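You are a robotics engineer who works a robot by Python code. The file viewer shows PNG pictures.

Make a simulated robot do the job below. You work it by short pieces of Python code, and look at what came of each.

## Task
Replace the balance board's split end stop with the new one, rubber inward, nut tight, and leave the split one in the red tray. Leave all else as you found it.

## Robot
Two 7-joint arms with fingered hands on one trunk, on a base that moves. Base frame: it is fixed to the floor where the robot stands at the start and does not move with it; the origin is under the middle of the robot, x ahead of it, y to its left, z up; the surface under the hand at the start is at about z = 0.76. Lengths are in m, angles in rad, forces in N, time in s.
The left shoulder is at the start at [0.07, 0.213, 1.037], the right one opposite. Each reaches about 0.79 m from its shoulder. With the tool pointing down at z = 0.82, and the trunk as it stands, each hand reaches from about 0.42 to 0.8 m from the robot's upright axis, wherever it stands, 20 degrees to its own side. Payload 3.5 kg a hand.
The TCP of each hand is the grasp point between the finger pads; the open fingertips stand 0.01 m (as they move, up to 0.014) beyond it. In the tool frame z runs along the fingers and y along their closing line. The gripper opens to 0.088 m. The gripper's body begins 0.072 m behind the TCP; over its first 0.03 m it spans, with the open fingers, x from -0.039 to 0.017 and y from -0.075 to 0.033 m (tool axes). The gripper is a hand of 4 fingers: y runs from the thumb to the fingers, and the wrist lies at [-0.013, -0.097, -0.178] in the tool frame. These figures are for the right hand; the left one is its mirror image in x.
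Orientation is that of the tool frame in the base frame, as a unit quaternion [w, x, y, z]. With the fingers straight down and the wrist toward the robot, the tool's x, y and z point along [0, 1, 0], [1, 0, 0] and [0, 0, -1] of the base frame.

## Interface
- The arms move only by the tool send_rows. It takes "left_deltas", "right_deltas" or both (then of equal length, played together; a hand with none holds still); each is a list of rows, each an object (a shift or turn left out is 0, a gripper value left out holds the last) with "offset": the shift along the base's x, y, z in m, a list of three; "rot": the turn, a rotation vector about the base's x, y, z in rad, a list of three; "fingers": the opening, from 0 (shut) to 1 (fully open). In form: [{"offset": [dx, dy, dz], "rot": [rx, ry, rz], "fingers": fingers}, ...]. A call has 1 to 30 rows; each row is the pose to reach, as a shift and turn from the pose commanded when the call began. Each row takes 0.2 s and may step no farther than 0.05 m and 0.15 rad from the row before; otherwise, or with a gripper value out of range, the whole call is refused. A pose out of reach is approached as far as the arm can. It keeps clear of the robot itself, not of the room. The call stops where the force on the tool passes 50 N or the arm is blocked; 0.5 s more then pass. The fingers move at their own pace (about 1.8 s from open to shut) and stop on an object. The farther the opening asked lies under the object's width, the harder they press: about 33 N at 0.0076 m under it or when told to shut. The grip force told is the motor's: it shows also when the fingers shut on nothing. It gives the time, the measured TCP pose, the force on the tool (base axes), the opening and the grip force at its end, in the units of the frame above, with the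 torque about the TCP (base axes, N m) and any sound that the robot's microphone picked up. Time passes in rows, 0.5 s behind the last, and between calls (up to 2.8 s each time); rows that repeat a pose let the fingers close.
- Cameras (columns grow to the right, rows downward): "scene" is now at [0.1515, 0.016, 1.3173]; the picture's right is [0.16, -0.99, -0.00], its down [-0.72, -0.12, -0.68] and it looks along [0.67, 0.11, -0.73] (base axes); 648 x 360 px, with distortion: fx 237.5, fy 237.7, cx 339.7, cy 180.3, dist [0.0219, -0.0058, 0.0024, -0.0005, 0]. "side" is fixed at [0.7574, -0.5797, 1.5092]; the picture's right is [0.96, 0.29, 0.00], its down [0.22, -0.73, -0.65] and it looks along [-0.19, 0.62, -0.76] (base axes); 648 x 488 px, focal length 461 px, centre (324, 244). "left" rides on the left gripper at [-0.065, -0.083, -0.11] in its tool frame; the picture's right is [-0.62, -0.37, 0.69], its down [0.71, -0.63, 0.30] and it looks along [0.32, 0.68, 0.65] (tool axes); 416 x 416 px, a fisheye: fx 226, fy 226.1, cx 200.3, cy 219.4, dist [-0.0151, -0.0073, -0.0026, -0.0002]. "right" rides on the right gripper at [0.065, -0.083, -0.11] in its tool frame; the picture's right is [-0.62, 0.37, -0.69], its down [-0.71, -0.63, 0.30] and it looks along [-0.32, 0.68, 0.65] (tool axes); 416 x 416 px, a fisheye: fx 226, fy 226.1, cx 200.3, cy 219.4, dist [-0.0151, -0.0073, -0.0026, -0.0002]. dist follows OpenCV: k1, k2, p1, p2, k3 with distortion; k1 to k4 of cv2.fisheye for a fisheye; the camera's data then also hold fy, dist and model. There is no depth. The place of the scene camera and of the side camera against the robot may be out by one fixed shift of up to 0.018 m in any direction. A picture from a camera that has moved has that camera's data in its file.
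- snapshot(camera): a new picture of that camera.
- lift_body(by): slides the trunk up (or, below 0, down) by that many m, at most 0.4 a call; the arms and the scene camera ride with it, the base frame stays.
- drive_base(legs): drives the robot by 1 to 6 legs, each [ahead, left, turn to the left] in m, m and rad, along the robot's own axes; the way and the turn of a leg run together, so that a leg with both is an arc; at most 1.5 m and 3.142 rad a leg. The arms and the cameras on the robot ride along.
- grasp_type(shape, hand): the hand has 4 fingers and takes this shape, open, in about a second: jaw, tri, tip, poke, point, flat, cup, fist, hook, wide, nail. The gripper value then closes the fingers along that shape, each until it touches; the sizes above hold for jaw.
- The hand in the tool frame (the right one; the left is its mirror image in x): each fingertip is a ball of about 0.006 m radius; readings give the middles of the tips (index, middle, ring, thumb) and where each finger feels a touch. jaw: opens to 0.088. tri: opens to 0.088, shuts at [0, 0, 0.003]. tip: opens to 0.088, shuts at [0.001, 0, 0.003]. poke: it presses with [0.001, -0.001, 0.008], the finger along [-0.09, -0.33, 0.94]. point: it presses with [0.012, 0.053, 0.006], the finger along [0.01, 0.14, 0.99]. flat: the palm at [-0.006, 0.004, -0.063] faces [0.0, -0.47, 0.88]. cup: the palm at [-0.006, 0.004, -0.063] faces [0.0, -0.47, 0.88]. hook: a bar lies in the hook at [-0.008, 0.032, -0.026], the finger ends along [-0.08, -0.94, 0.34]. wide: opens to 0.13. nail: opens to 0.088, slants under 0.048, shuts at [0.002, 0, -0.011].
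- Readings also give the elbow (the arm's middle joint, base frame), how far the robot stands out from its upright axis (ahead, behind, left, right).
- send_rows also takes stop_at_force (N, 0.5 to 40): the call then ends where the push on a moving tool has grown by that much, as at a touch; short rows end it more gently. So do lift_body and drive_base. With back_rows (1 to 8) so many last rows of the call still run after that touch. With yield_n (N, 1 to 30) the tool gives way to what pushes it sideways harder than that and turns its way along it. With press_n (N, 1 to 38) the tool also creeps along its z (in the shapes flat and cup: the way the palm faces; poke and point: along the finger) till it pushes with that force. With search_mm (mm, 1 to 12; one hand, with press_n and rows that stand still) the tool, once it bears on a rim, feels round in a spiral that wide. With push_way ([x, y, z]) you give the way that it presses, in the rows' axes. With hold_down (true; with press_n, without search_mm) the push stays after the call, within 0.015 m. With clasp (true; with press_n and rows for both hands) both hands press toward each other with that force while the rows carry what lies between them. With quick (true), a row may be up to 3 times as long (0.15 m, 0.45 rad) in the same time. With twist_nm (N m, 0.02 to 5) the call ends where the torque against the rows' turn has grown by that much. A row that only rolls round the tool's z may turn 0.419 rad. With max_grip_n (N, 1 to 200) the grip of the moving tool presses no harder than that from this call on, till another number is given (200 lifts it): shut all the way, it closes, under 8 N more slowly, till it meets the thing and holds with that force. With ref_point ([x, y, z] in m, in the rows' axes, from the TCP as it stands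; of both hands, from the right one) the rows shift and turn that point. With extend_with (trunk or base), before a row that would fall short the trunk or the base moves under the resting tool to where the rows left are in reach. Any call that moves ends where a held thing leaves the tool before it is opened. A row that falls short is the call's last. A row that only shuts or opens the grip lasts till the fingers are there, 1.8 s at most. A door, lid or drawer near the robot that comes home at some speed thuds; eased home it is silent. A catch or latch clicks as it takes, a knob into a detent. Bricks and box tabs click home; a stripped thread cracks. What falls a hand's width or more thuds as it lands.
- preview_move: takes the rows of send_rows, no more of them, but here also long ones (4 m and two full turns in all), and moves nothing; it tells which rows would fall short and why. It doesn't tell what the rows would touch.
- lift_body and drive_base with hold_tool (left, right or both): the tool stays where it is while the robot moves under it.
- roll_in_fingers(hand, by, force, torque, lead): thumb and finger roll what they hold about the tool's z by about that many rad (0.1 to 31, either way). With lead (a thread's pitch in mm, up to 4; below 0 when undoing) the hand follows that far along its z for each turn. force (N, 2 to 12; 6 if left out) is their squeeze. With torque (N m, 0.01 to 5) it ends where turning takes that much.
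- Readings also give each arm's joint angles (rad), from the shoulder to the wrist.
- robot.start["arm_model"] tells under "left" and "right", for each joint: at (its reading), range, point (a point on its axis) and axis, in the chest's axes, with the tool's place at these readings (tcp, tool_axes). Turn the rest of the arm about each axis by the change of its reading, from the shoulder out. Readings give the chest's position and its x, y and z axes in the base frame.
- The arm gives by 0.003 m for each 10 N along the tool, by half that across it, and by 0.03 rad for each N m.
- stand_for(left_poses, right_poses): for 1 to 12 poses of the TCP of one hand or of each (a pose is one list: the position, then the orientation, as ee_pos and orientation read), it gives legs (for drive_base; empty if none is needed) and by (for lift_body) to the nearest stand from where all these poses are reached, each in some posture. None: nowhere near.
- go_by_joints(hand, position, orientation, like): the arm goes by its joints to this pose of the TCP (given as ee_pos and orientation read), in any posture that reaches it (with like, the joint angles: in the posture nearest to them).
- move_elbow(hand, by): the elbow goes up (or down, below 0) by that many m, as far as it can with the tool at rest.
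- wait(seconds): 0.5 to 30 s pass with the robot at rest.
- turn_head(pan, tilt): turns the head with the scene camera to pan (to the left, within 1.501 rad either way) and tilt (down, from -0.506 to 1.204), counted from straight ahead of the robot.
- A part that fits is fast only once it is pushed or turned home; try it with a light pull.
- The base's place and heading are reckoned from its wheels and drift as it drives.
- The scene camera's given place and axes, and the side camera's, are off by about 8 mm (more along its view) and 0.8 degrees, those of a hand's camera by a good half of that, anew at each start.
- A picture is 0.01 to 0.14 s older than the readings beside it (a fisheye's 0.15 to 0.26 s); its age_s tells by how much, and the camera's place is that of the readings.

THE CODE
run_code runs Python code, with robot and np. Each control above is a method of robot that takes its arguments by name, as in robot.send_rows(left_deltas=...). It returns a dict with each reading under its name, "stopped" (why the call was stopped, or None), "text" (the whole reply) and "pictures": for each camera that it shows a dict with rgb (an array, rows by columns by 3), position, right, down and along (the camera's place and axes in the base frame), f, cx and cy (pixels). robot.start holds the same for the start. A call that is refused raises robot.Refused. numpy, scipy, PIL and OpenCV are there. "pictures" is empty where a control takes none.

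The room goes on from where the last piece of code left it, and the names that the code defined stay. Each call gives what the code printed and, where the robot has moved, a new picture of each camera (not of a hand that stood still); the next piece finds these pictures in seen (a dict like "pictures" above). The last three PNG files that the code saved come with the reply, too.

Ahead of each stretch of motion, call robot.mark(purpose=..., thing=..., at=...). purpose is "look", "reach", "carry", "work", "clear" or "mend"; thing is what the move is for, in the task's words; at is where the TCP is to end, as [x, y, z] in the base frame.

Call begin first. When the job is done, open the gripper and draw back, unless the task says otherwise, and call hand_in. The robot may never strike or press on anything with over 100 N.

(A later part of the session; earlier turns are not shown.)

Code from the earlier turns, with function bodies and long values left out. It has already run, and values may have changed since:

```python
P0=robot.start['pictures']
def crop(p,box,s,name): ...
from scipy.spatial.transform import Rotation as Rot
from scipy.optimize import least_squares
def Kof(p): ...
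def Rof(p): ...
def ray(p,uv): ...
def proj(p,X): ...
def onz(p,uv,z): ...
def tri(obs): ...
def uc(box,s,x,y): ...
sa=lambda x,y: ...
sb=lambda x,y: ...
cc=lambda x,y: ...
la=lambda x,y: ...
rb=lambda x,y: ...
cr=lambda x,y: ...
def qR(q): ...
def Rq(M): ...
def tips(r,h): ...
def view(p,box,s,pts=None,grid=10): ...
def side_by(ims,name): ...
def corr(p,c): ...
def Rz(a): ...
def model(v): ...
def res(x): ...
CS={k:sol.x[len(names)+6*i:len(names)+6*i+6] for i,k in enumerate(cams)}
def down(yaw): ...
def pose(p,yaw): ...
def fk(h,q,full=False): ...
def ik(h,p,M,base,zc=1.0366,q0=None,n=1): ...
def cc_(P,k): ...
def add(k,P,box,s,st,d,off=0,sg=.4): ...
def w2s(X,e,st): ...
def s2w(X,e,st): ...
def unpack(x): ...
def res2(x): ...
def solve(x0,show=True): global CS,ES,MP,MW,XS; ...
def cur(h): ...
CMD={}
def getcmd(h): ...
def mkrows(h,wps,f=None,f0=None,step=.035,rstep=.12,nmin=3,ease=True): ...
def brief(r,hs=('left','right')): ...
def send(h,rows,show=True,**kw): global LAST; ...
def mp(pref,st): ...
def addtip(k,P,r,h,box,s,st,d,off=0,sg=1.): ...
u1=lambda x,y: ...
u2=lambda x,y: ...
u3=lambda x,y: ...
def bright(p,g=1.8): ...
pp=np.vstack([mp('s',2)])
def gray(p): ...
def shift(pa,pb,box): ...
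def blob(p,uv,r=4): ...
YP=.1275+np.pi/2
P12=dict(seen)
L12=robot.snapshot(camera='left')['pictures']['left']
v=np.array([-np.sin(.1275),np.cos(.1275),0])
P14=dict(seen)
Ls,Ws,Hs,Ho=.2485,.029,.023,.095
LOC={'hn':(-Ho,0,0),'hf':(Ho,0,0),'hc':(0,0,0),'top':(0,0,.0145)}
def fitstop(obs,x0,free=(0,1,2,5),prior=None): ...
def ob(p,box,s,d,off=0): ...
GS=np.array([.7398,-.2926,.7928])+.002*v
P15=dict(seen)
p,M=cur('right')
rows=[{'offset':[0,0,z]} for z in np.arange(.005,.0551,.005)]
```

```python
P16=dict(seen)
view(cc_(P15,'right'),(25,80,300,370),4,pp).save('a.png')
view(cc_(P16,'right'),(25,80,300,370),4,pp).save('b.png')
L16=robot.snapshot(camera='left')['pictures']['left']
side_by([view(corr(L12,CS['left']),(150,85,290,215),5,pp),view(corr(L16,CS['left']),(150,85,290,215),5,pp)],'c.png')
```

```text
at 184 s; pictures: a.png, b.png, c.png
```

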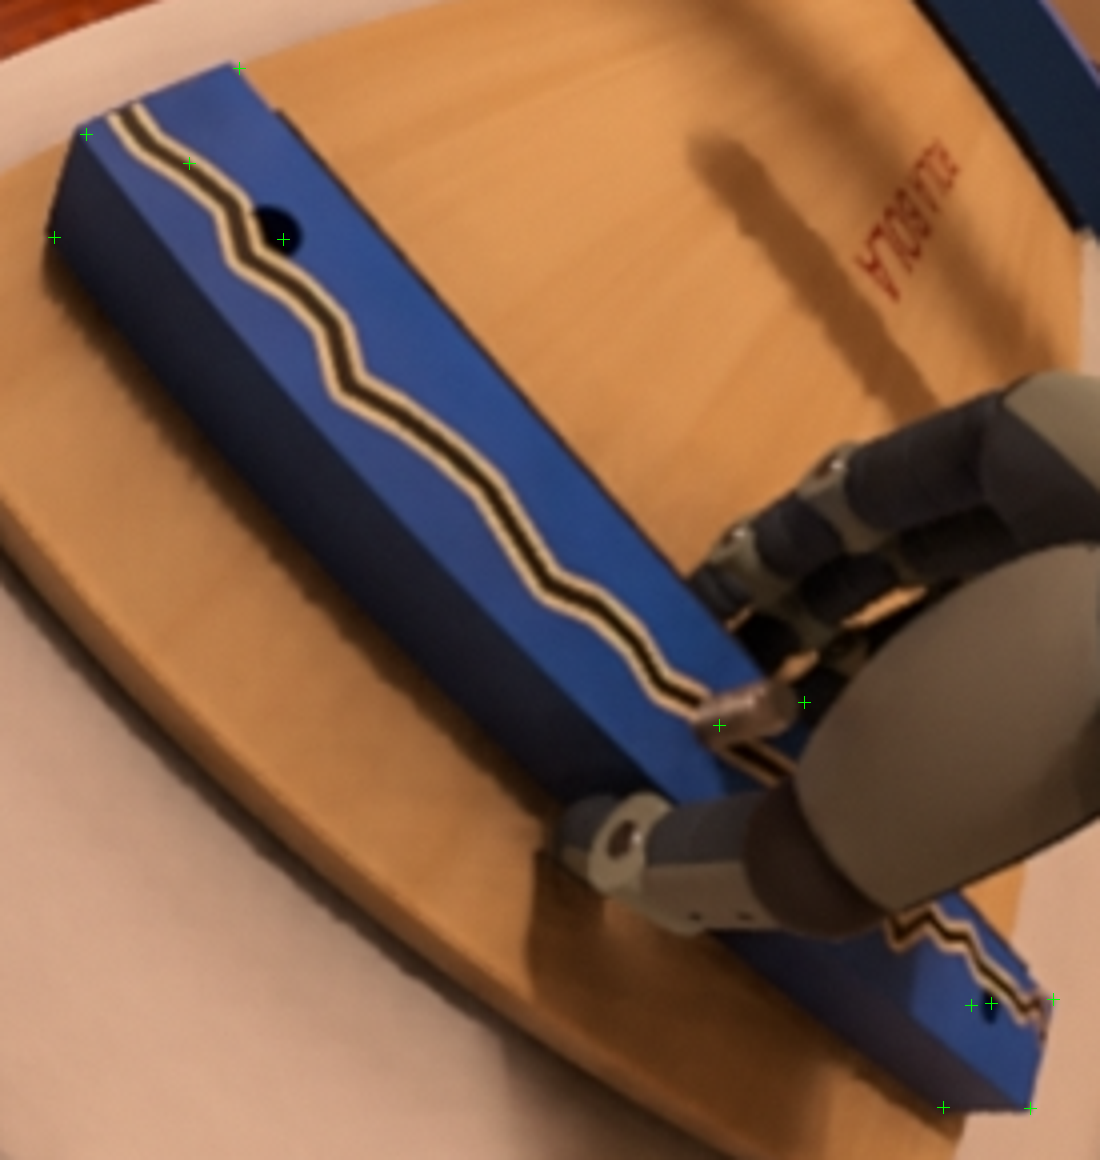

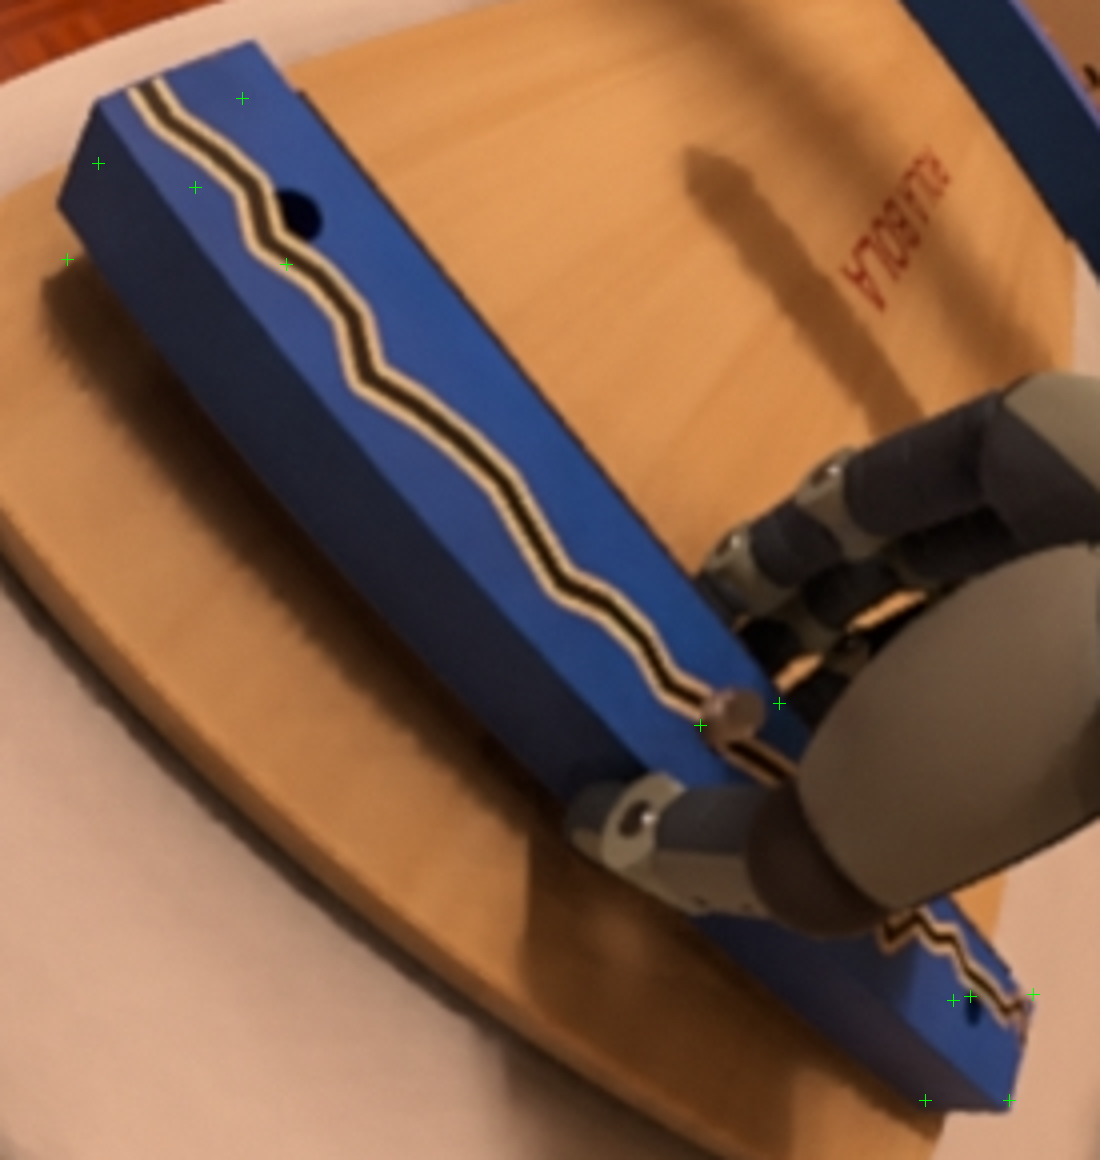

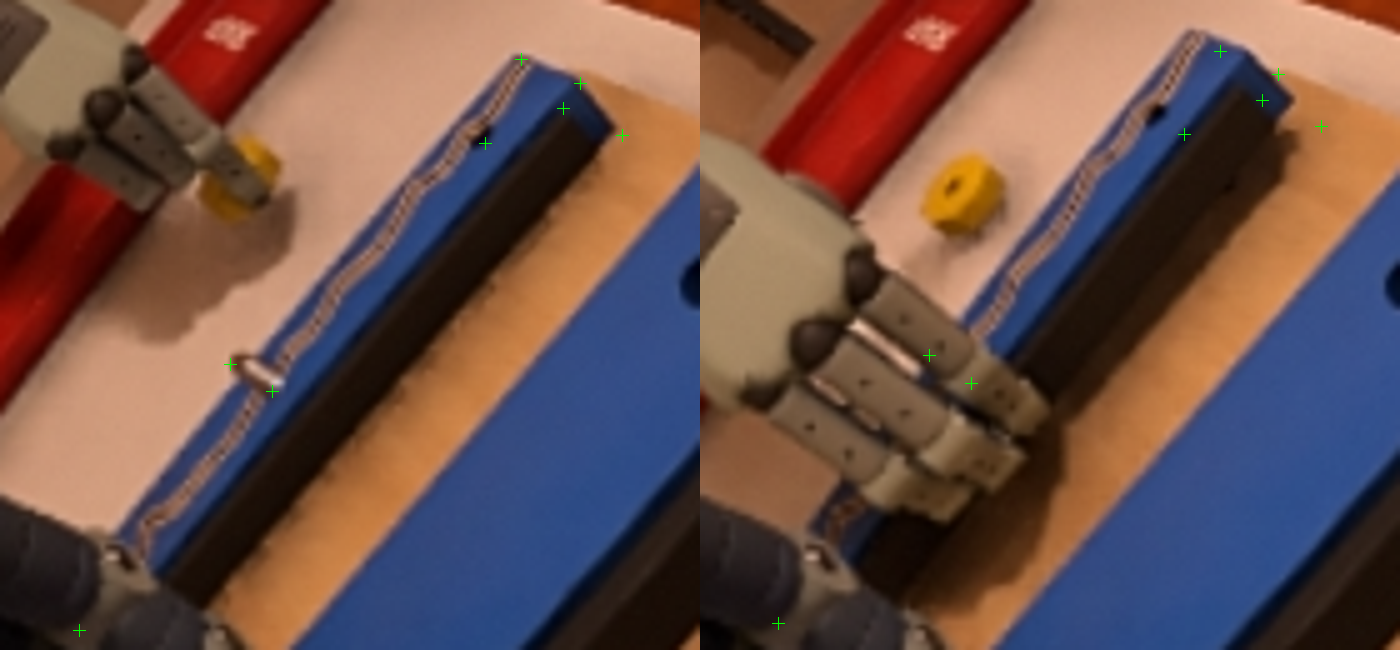

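```python
x15=fitstop(ob(cc_(P15,'right'),(25,80),4,dict(hn=(275,230),hf=(990,1006),nlt=(231,61),nrt=(78,127),nrb=(47,230),frt=(1030,1111),flt=(1053,1001))),[.7403,-.2904,.8018,0,0,.1275],free=(0,1,2,3,4,5))
x16=fitstop(ob(cc_(P16,'right'),(25,80),4,dict(hn=(295,214),hf=(973,1010),nlt=(254,40),nrt=(98,102),nrb=(58,206),frt=(1009,1113),flt=(1034,1003))),[.7403,-.2904,.8018,0,0,.1275],free=(0,1,2,3,4,5))
print(x16-x15)
print(shift(P12['side'],P16['side'],(425,430,465,465)),shift(P0['side'],P16['side'],(425,150,465,200)))
```

```text
fit [ 0.7392 -0.2914  0.8023  0.0026  0.0003  0.1258] sd [0.0005 0.0002 0.0003 0.0132 0.0045 0.0036] res [-0.2  0.3  0.2 -0.1  0.2  0.1 -0.  -0.2 -0.  -0.1 -0.2 -0.1  0.1  0.1]
fit [ 0.7391 -0.2939  0.8089  0.0029  0.0455  0.1246] sd [0.0005 0.0003 0.0003 0.0133 0.0045 0.0038] res [-0.2  0.6  0.4 -0.5  0.1  0.1 -0.1 -0.2  0.1 -0.3 -0.2 -0.1 -0.   0.5]
[-0.0001 -0.0025  0.0066  0.0003  0.0451 -0.0012]
(array([-0.3212,  0.1872], dtype=float32), 0.96568690686354) (array([0.159 , 0.4498], dtype=float32), 0.6125556944935958)
at 184 s; pictures: none, as the robot has not moved
```

```python
CMD.clear()
p,M=cur('right')
robot.mark(purpose='work',thing='split end stop',at=list(p+[0,0,.044]))
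rv=-.05*v+np.array([0,0,.03]);sh=np.array([-.0008,.001,0])
rows=[{'offset':list(sh*k+[0,0,z]),'rot':list(rv*k)} for k,z in [(.35,0.),(.7,.001),(1,.003)]+[(1,z) for z in np.arange(.007,.0471,.004)]]
r17=send('right',rows,stop_at_force=8.)
```

```text
t 187.4 stopped: None
   right_ee_pos: [0.7389, -0.2883, 0.8471]
   right_orientation: [0.025, -0.077, 0.997, 0.004]
   right_contact_force: [0.3, 0.1, -1.4]
   right_wrist_torque: [0.04, 0.03, -0.01]
   right_gripper_width: 0.0227
   right_grip_force: 22.2
   right_shape: jaw
   right_fingertips: [[0.0038, 0.0173, 0.0027], [-0.0095, 0.018, 0.003], [-0.023, 0.0187, 0.0], [0.0004, -0.0237, 0.0034]]
   right_touch: [[0.0041, 0.0155, 0.0023], [-0.0092, 0.0139, 0.0027], [-0.0231, 0.0144, 0.0005], [0.0001, -0.0201, 0.0034]]
   right_joint angles: [2.274, 0.08, 0.428, 1.679, -0.291, -0.468, -1.262]
   right_elbow: [0.6001, -0.5438, 1.2148]
   right joints allow a turn about the tool's z of: [1.571, -2.094]
at 187 s; pictures: scene, right, side
```

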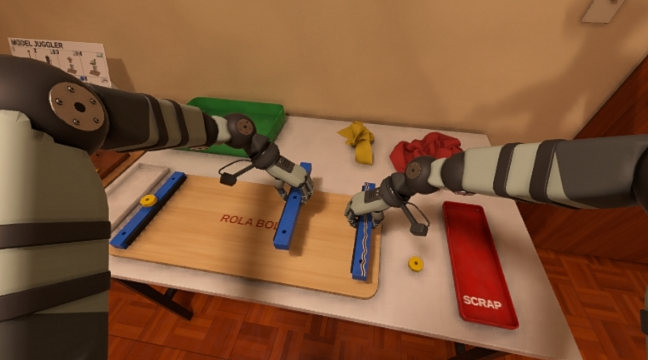

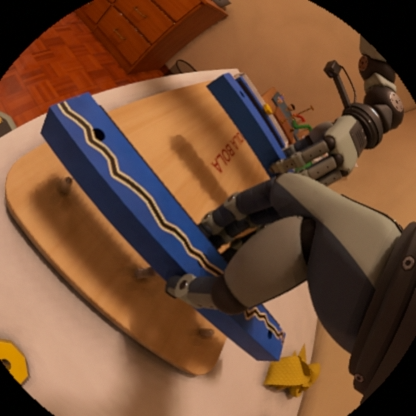

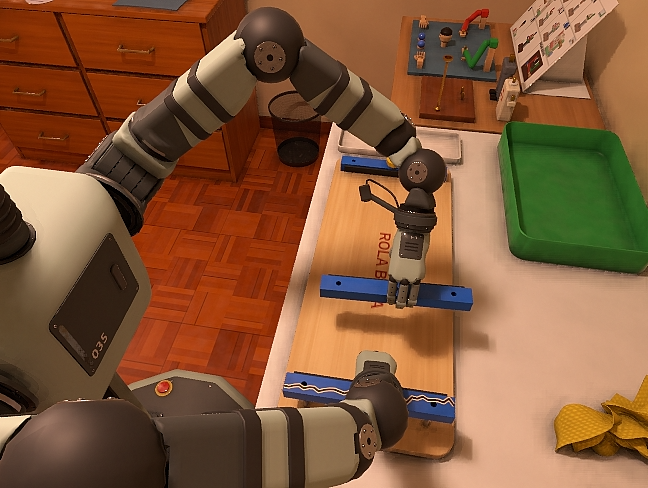

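```python
P17=dict(seen)
view(cc_(P17,'right'),(25,80,300,370),4,pp).save('a.png')
c17=cc_(P17,'scene')
view(c17,(400,190,535,340),6).save('b.png')
```

```text
at 187 s; pictures: a.png, b.png
```

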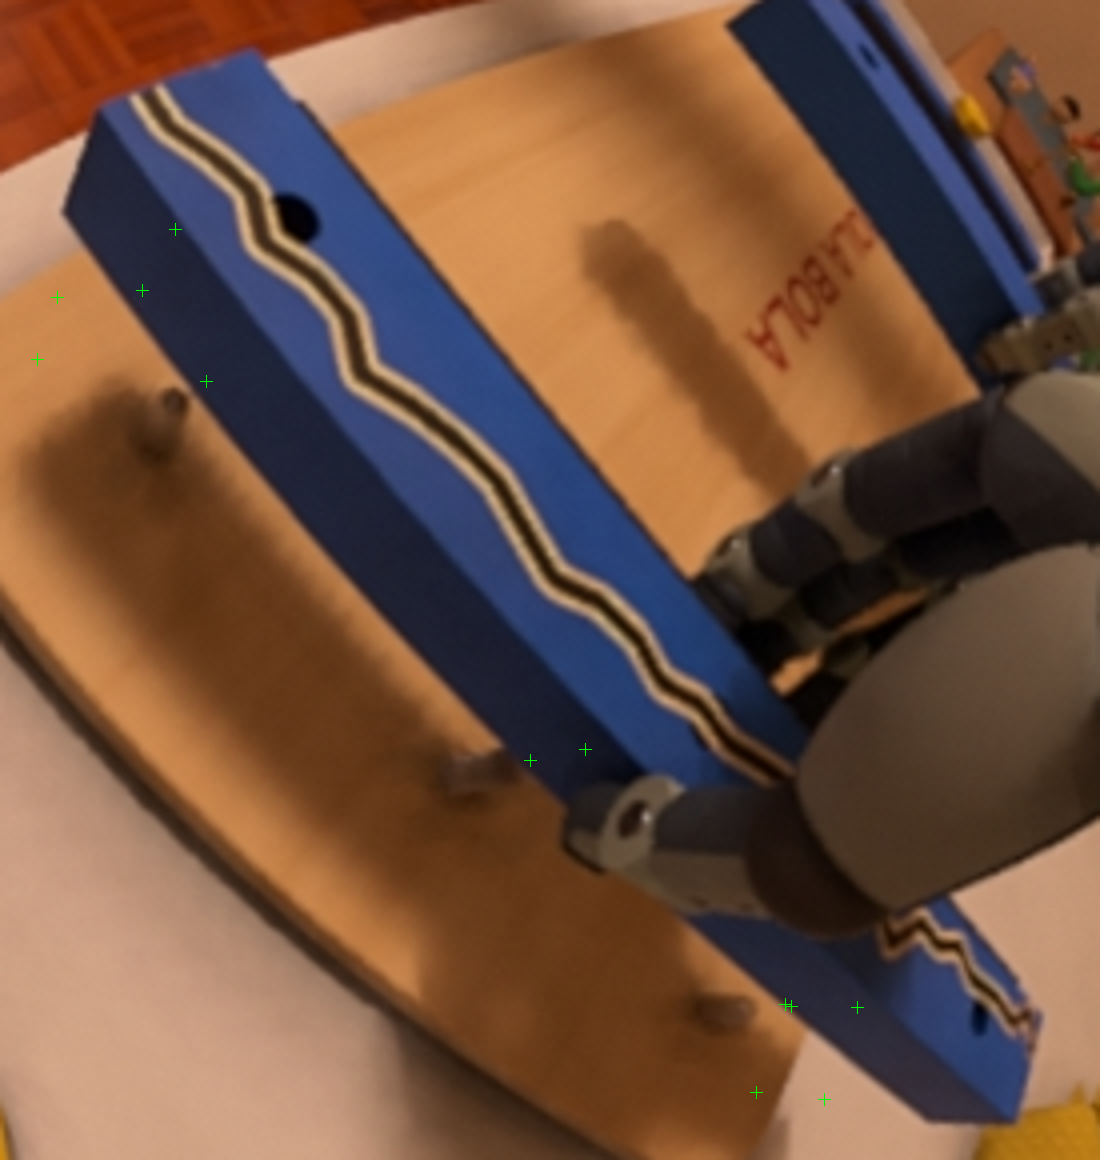

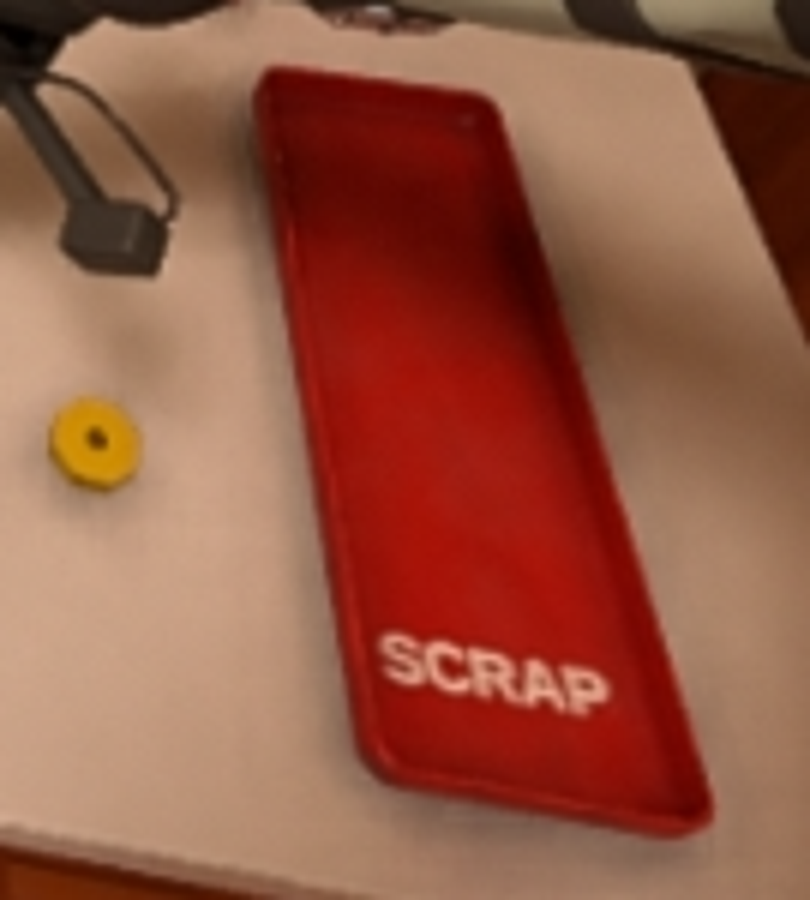

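```python
x17=fitstop(ob(cc_(P17,'right'),(25,80),4,dict(hn=(293,219),hf=(980,1018),nlt=(255,47),nrt=(102,108),nrb=(63,211),frt=(1017,1123),flt=(1042,1015),frb=(925,1119))),[.7403,-.2904,.85,0,0,.1275],free=(0,1,2,3,4,5))
cs_=np.array([onz(c17,uc((400,190),6,*q),.778) for q in [(268,70),(495,97),(712,825),(375,775)]]);print(cs_,cs_.mean(0));d=(cs_[0]+cs_[1]-cs_[2]-cs_[3]);YT=np.arctan2(d[1],d[0]);print(YT)
def Mof(x): return Rz(x[5])@Rot.from_rotvec([x[3],x[4],0]).as_matrix()
CMD.clear();p,M=cur('right')
def tool_for(x,p,M,pos,Mdes):
    D=Mdes@Mof(x).T; return np.array(pos)+D@(p-x[:3]),D@M
TR=np.r_[cs_.mean(0)[:2],.7875]
pt,Mt=tool_for(x17,p,M,TR,Rz(YT));print(pt)
robot.mark(purpose='carry',thing='split end stop',at=list(pt))
rows=mkrows('right',[(p+[.005,-.05,.004],M),(pt+[-.003,.025,.055],Mt),(pt+[0,0,.012],Mt)],step=.03)
print(len(rows),robot.preview_move(right_deltas=rows)['text'])
r18=send('right',rows)
```

```text
fit [ 0.7384 -0.2951  0.855   0.012  -0.0259  0.1278] sd [0.0005 0.0003 0.0004 0.0138 0.0046 0.0037] res [ 0.   0.3  0.1 -0.2  0.1  0.2 -0.6 -0.2  0.2 -0.3 -0.6  0.  -0.  -0.   0.8  0.2]
[[ 0.9287 -0.4939  0.778 ]
 [ 0.9436 -0.5976  0.778 ]
 [ 0.6401 -0.6343  0.778 ]
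 [ 0.6221 -0.5279  0.778 ]] [ 0.7836 -0.5634  0.778 ]
0.11522478447056171
[ 0.784  -0.5568  0.7795]
11 every row is in reach
right fingertips at the last pose, as now bent (base frame): [[0.776, -0.539, 0.788], [0.789, -0.537, 0.789], [0.803, -0.535, 0.792], [0.787, -0.58, 0.789]]
t 190.8 stopped: None
   right_ee_pos: [0.7839, -0.5575, 0.7919]
   right_orientation: [0.011, -0.074, 0.997, -0.003]
   right_contact_force: [-0.5, 0.6, -1.3]
   right_wrist_torque: [0.03, 0.04, 0.03]
   right_gripper_width: 0.0227
   right_grip_force: 22.2
   right_shape: jaw
   right_fingertips: [[0.0038, 0.0173, 0.0027], [-0.0095, 0.018, 0.003], [-0.023, 0.0187, 0.0], [0.0005, -0.0243, 0.0021]]
   right_touch: [[0.0039, 0.0155, 0.0025], [-0.0092, 0.0137, 0.003], [-0.023, 0.0131, 0.0005], [0.0006, -0.0208, 0.0031]]
   right_joint angles: [2.204, 0.504, -0.028, 1.538, -0.469, -0.801, -1.691]
   right_elbow: [0.5992, -0.6802, 1.1747]
   right joints allow a turn about the tool's z of: [5.236, -2.094]
at 191 s; pictures: scene, right, side
```

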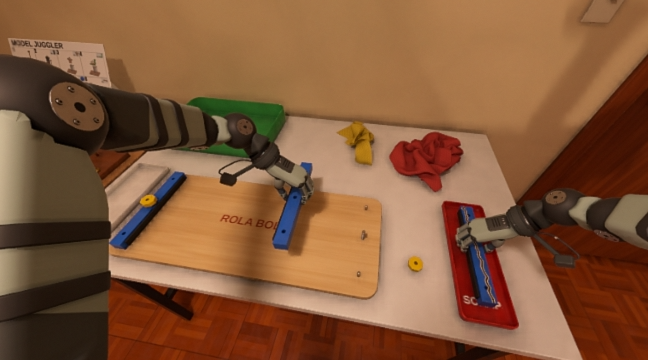

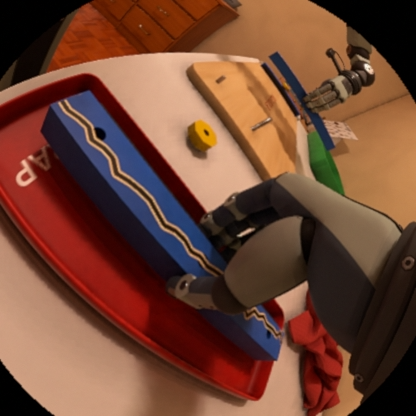

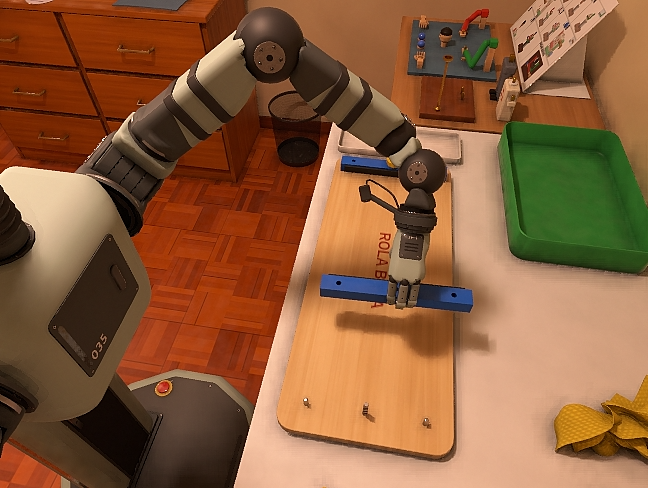

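```python
P18=dict(seen);CMD.clear()
robot.mark(purpose='carry',thing='split end stop',at=list(pt))
rows=[{'offset':[0,-.001*min(1,z/.008),-z]} for z in (.005,.009,.012,.014,.016,.018,.02)]
r19=send('right',rows,stop_at_force=3.)
```

```text
t 192.3 stopped: stopped in row 5 (right hand): the force on the tool changed by as much as was asked; the commanded pose now lies on the row's line, as far along as the tool got
   right_ee_pos: [0.7835, -0.5568, 0.7789]
   right_orientation: [0.011, -0.074, 0.997, -0.003]
   right_contact_force: [0.4, 0.7, -0.4]
   right_wrist_torque: [0.06, -0.04, -0.01]
   right_gripper_width: 0.0232
   right_grip_force: 22.1
   right_shape: jaw
   right_fingertips: [[0.0038, 0.0173, 0.0027], [-0.0095, 0.018, 0.003], [-0.023, 0.0187, 0.0], [0.0002, -0.0245, 0.0032]]
   right_touch: [[0.0039, 0.0151, 0.0026], [-0.0087, 0.0143, 0.0031], [-0.0231, 0.0135, -0.0007], [0.0007, -0.0204, 0.0029]]
   right_joint angles: [2.169, 0.506, -0.026, 1.527, -0.475, -0.784, -1.703]
   right_elbow: [0.6035, -0.6768, 1.1664]
   right joints allow a turn about the tool's z of: [5.236, -2.094]
   stopped in row 5 (right hand): the force on the tool changed by as much as was asked; the commanded pose now lies on the row's line, as far along as the tool got
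at 192 s; pictures: scene, right, side
```

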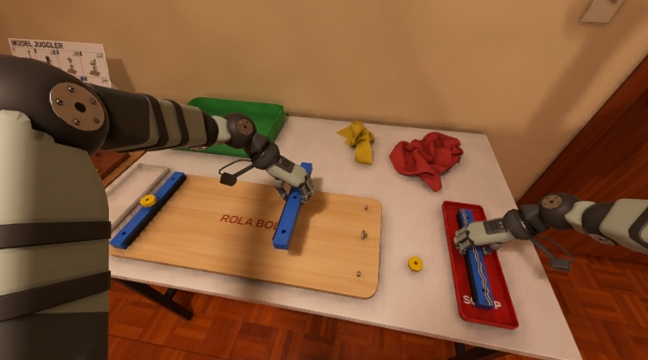

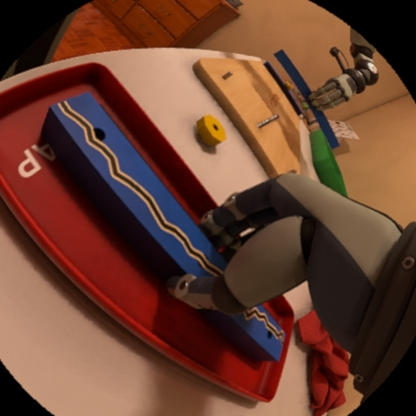

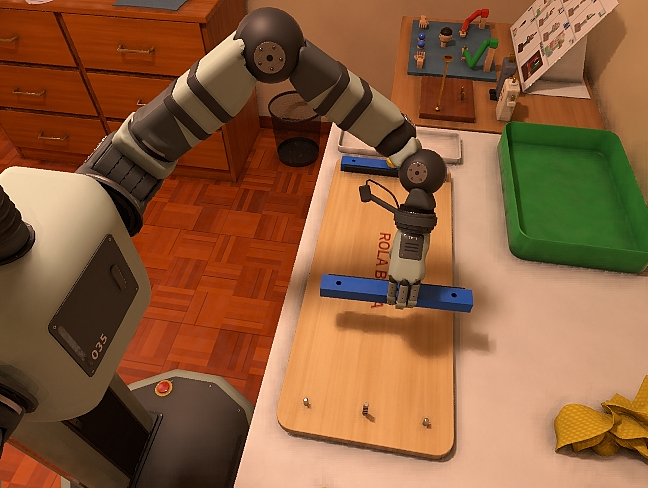

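```python
P19=dict(seen)
L19=robot.snapshot(camera='left')['pictures']['left'];l19=corr(L19,CS['left'])
view(l19,(105,85,355,360),5).save('a.png')
view(cc_(P19,'side'),(285,260,485,445),6).save('b.png')
view(cc_(P19,'scene'),(260,150,390,290),8).save('c.png')
print({k:r19[k] for k in r19 if k.startswith('left')})
```

```text
{'left_ee_pos': [0.7423, -0.1168, 0.8761], 'left_orientation': [0.001, 0.998, 0.064, -0.002], 'left_contact_force': [0.0, 0.0, -1.5], 'left_wrist_torque': [-0.01, -0.02, -0.02], 'left_gripper_width': 0.0216, 'left_grip_force': 25.1, 'left_shape': 'jaw', 'left_fingertips': [[-0.0046, 0.0187, 0.0038], [0.0087, 0.0177, 0.0031], [0.0223, 0.0182, 0.0002], [0.0005, -0.0232, 0.0033]], 'left_touch': [[-0.0061, 0.0142, 0.0043], [0.0083, 0.0154, 0.0029], [0.0219, 0.0137, 0.0001], [0.0008, -0.0194, 0.0029]], 'left_joint angles': [2.339, 0.283, -0.072, 1.534, -0.735, -0.803, -1.281], 'left_elbow': [0.516, -0.0318, 1.2207]}
at 192 s; pictures: a.png, b.png, c.png
```

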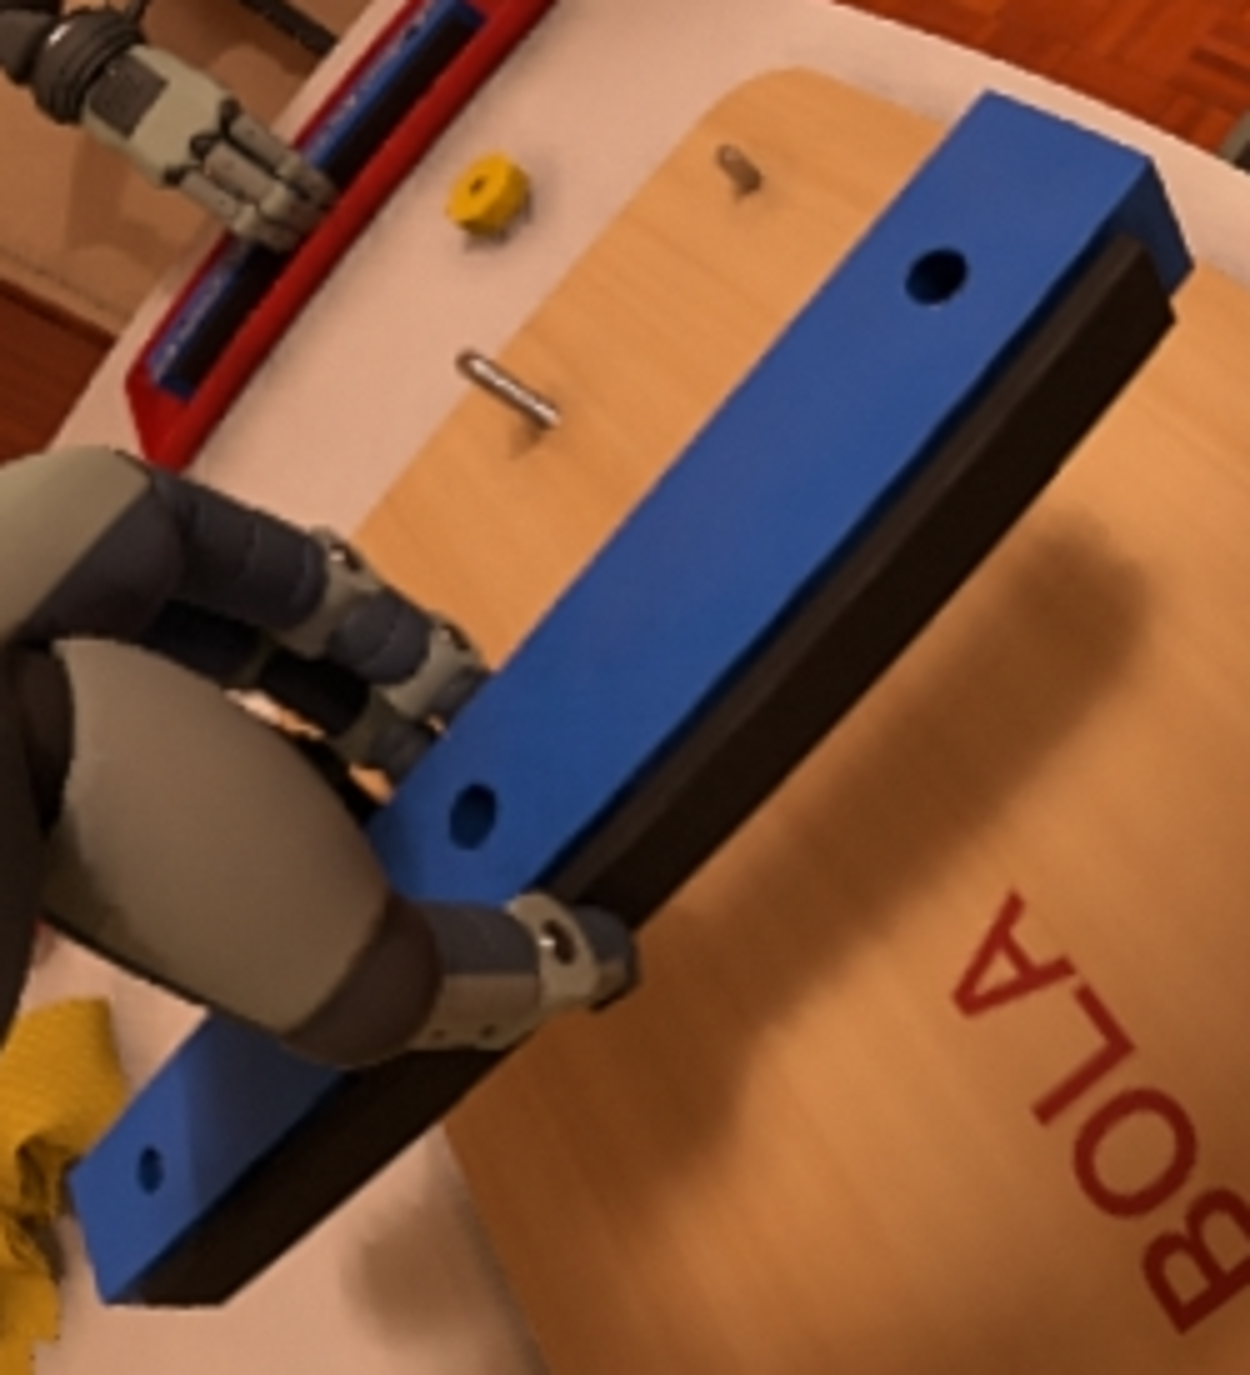

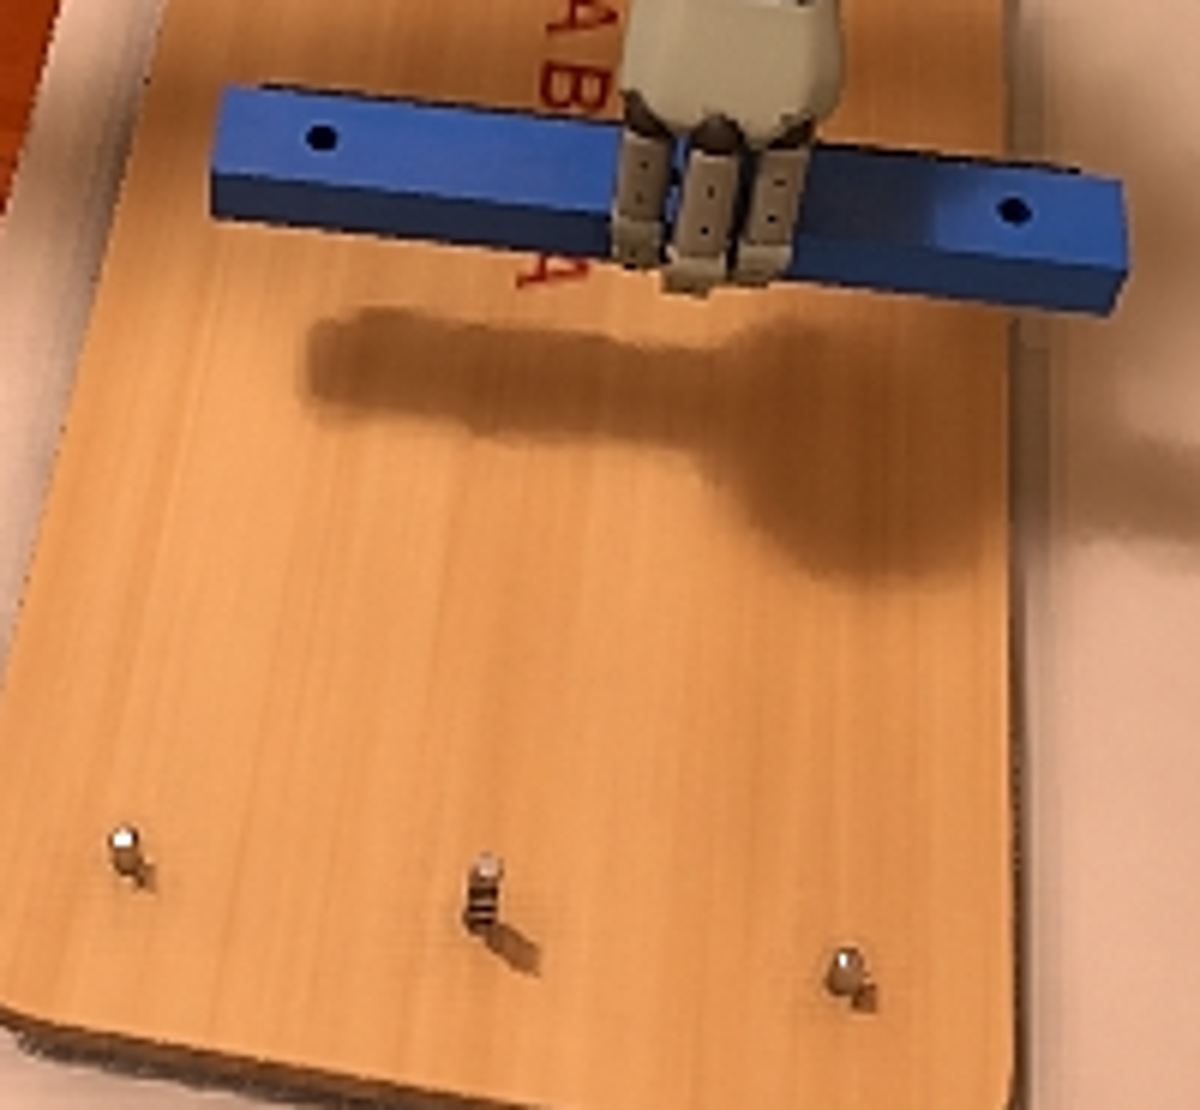

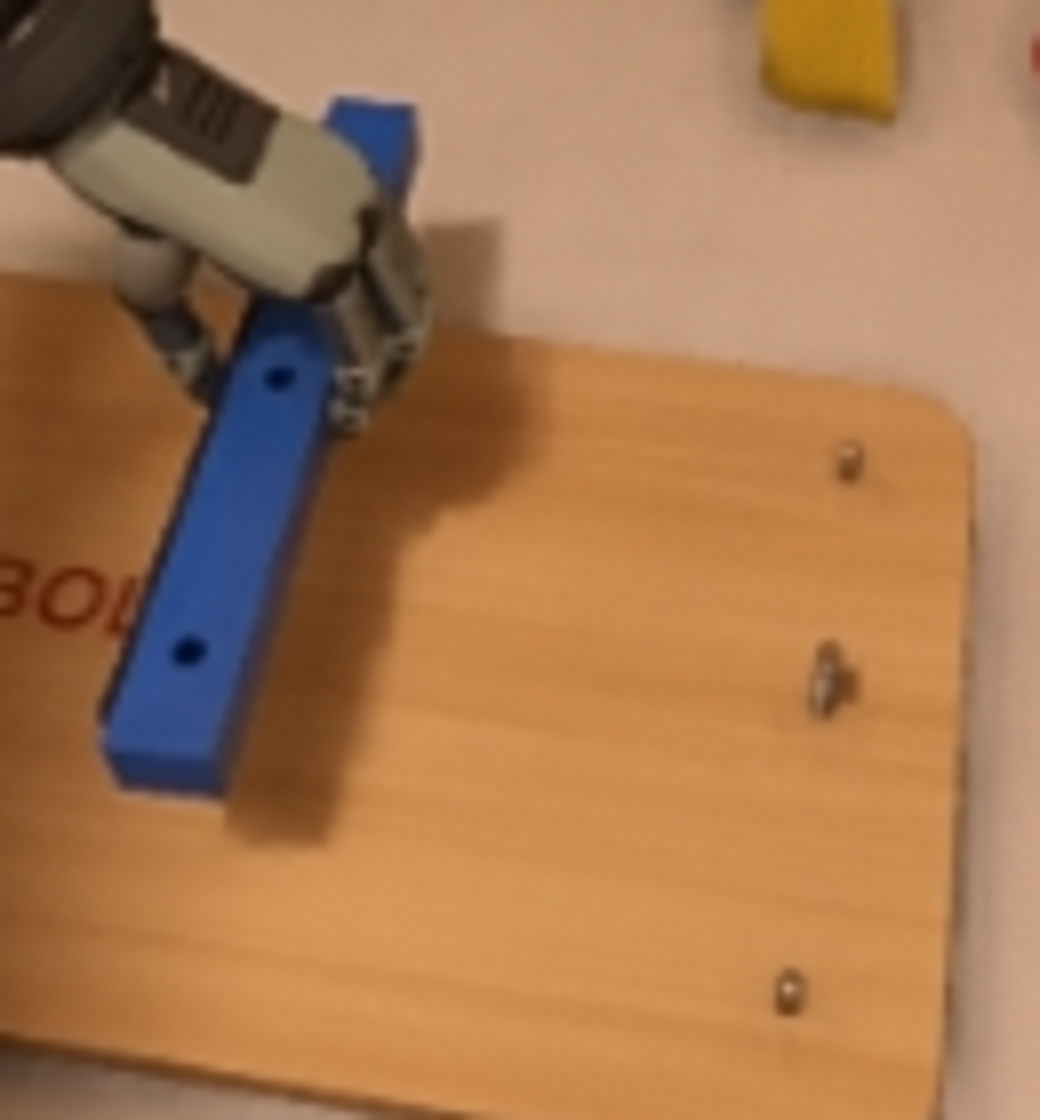

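```python
def side2(P):
    p=cc_(P,'side');q=dict(p);q['position']=w2s(p['position'],ES[2],2)
    for k in('right','down','along'):q[k]=Rz(ES[2][2])@p[k]
    return q
s19=side2(P19);c19=cc_(P19,'scene')
oL=ob(l19,(105,85),5,dict(hn=(937,276),hc=(473,816),hf=(150,1170),nrt=(987,90),nlt=(1151,158),nlb=(1196,266),frt=(68,1176),flt=(105,1303)))
oS=ob(s19,(285,260),6,dict(hn=(321,137),hf=(1014,210),nlt=(226,86),nrb=(211,217),flt=(1123,182),frb=(1110,316),nrt=(210,172),frt=(1130,268)))
oC=ob(c19,(260,150),8,dict(hn=(188,651),hc=(279,376),nrb=(223,798),nlb=(119,788),flt=(335,97),frt=(416,104)))
x0=[.7423,-.1168,.883,0,0,.1275];ALL=(0,1,2,3,4,5)
xl=fitstop(oL,x0,ALL);xa=fitstop(oS+oC,x0,ALL);xb=fitstop(oL+oS+oC,x0,ALL)
LOC.update(pnb=(-Ho,0,-Hs),pfb=(Ho,0,-Hs),sb=(0,0,-Hs),pnt=(-Ho,0,-Hs+.015),pft=(Ho,0,-Hs+.015))
print('stud top',tri([(s19,uc((285,260),6,486,866)),(l19,uc((105,85),5,467,362)),(c19,uc((260,150),8,830,652))]))
print('stud base',tri([(s19,uc((285,260),6,479,920)),(l19,uc((105,85),5,552,419)),(c19,uc((260,150),8,822,708))]))
print('pin n top',tri([(s19,uc((285,260),6,123,837)),(l19,uc((105,85),5,726,155)),(c19,uc((260,150),8,791,980))]))
print('pin n base',tri([(s19,uc((285,260),6,126,862)),(l19,uc((105,85),5,751,183)),(c19,uc((260,150),8,788,1003))]))
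print('pin f base',tri([(s19,uc((285,260),6,842,983)),(c19,uc((260,150),8,847,471))]))
```

```text
fit [ 0.743  -0.1181  0.8812 -0.006  -0.0027  0.1604] sd [0.0003 0.0003 0.0003 0.0183 0.0038 0.0031] res [ 0.3 -0.  -0.   0.2  0.  -0.   0.2 -0.2 -0.1 -0.  -0.6  0.   0.4  0.1 -0.4 -0.1]
fit [ 0.7428 -0.1155  0.8815 -0.0042 -0.0055  0.1615] sd [0.0003 0.0006 0.0008 0.03   0.007  0.005 ] res [-0.   0.2  0.6  0.4 -0.4 -0.1 -0.1 -0.   0.1 -0.2  0.3 -0.  -0.1 -0.5  0.3  0.2  0.   0.2  0.2  0.3  0.1  0.2 -0.  -0.1 -0.3  0.  -0.2  0.1]
fit [ 0.743  -0.1171  0.882   0.0044 -0.0012  0.1613] sd [0.0002 0.0003 0.0003 0.0182 0.0026 0.0029] res [ 0.5 -0.1 -0.4  1.1 -0.4  1.   0.5 -0.4  0.4 -0.5  0.2 -0.1  0.1  1.1 -0.9  1.  -0.1  0.6  0.6  1.2 -0.5  0.2 -0.3  0.3  0.2  0.5  0.2  0.7 -0.3
 -0.1  0.3  1.   0.6  0.1  0.8  0.2  0.6  0.2  0.4 -0.2  0.2  0.1  0.3  0.2]
stud top (array([ 0.7393, -0.2915,  0.8157]), [array([-0.3,  0.4]), array([ 0.1, -0. ]), array([-0.2, -0.2])])
stud base (array([ 0.7397, -0.2914,  0.7797]), [array([-0.4,  0.3]), array([-0.4,  0.2]), array([-0.2, -0. ])])
pin n top (array([ 0.646 , -0.3031,  0.7944]), [array([-0.1,  0.4]), array([ 0.2, -0.2]), array([-0.2, -0.3])])
pin n base (array([ 0.6461, -0.3037,  0.7798]), [array([-0.3,  0.2]), array([ 0.5, -0.1]), array([ 0.1, -0.5])])
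pin f base (array([ 0.8339, -0.2793,  0.7802]), [array([ 0., -0.]), array([0., 0.])])
at 192 s; pictures: none, as the robot has not moved
```

```python
CMD.clear();p,M=cur('right')
robot.mark(purpose='clear',thing='split end stop',at=list(p+[-.01,.012,.05]))
r=send('right',[{'fingers':.52},{'offset':[0,0,.012],'fingers':.52},{'offset':[-.002,.002,.032],'fingers':.56},{'offset':[-.01,.012,.05],'fingers':.6}],show=False);print(r['stopped'])
pl,Ml=np.array(r19['left_ee_pos']),qR(r19['left_orientation'])
xh=np.array([.743,-.1171,.8818,0,-.003,.161])
ST=np.array([.7395,-.2914,.8015]);YS=.129
pt,Mt=tool_for(xh,pl,Ml,ST+[0,0,.0455],Rz(YS));print(pt)
robot.mark(purpose='carry',thing='new end stop',at=list(pt-[0,0,.0455]))
CMD['left']=(pl,Ml)
rows=mkrows('left',[(pt+[0,.035,.012],Mt),(pt,Mt)],step=.022)
print(len(rows),robot.preview_move(left_deltas=rows)['text'])
r20=send('left',rows)
```

```text
None
[ 0.7388 -0.2911  0.8413]
9 every row is in reach
left fingertips at the last pose, as now bent (base frame): [[0.736, -0.309, 0.836], [0.749, -0.307, 0.837], [0.763, -0.305, 0.84], [0.737, -0.267, 0.837]]
t 197.4 stopped: None
   left_ee_pos: [0.7402, -0.2907, 0.8396]
   left_orientation: [0.0, 0.999, 0.048, -0.003]
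   left_contact_force: [0.6, 0.0, -2.3]
   left_wrist_torque: [0.02, -0.03, 0.03]
   left_gripper_width: 0.0216
   left_grip_force: 24.7
   left_shape: jaw
   left_fingertips: [[-0.0046, 0.0187, 0.0038], [0.0087, 0.0177, 0.0031], [0.0232, 0.0177, 0.0], [0.0005, -0.0232, 0.0033]]
   left_touch: [[-0.0049, 0.015, 0.0039], [0.0077, 0.0138, 0.0029], [0.0227, 0.0137, 0.0008], [0.0005, -0.0197, 0.0028]]
   left_joint angles: [2.283, -0.033, 0.171, 1.625, -0.62, -0.499, -1.117]
   left_elbow: [0.5456, -0.1253, 1.2196]
   left joints allow a turn about the tool's z of: [2.443, -1.222]
at 197 s; pictures: scene, right, left, side
```

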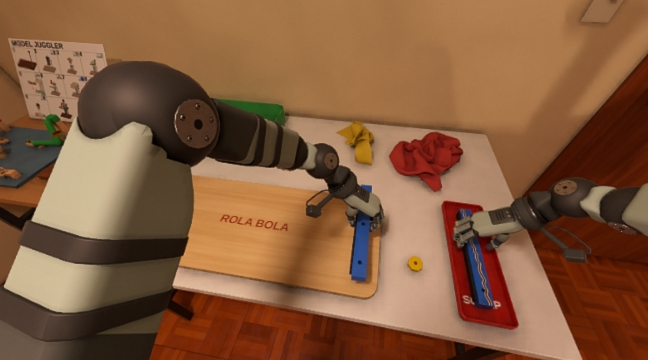

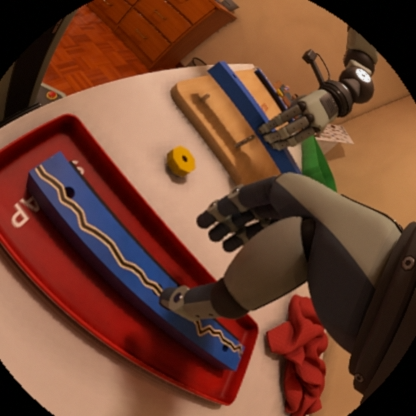

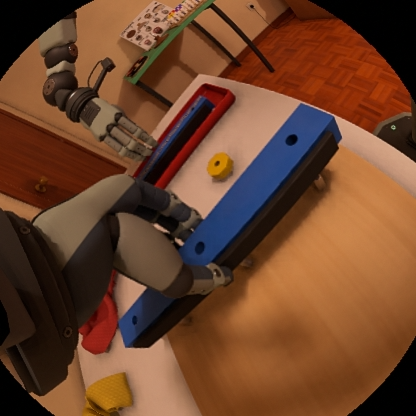

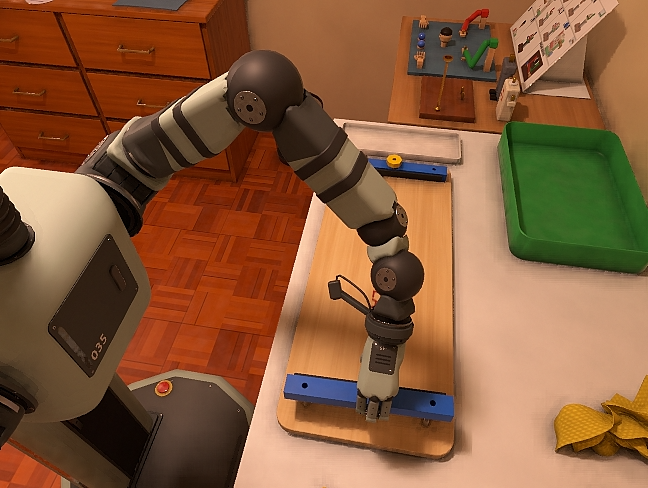

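```python
P20=dict(seen)
def W(x,ns): return np.array([x[:3]+Mof(x)@np.array(LOC[n]) for n in ns])
xs=np.r_[ST,0,0,YS];pins=W(xs,['pnb','pfb','sb','pnt','pft','top'])
l20,s20,c20,q20=cc_(P20,'left'),side2(P20),cc_(P20,'scene'),cc_(P20,'right')
view(l20,(105,85,355,360),5,pins).save('a.png')
view(s20,(275,365,465,440),7,pins).save('b.png')
side_by([view(c20,(335,175,395,295),8,pins),view(q20,(185,50,305,185),7,pins)],'c.png')
```

```text
at 197 s; pictures: a.png, b.png, c.png
```

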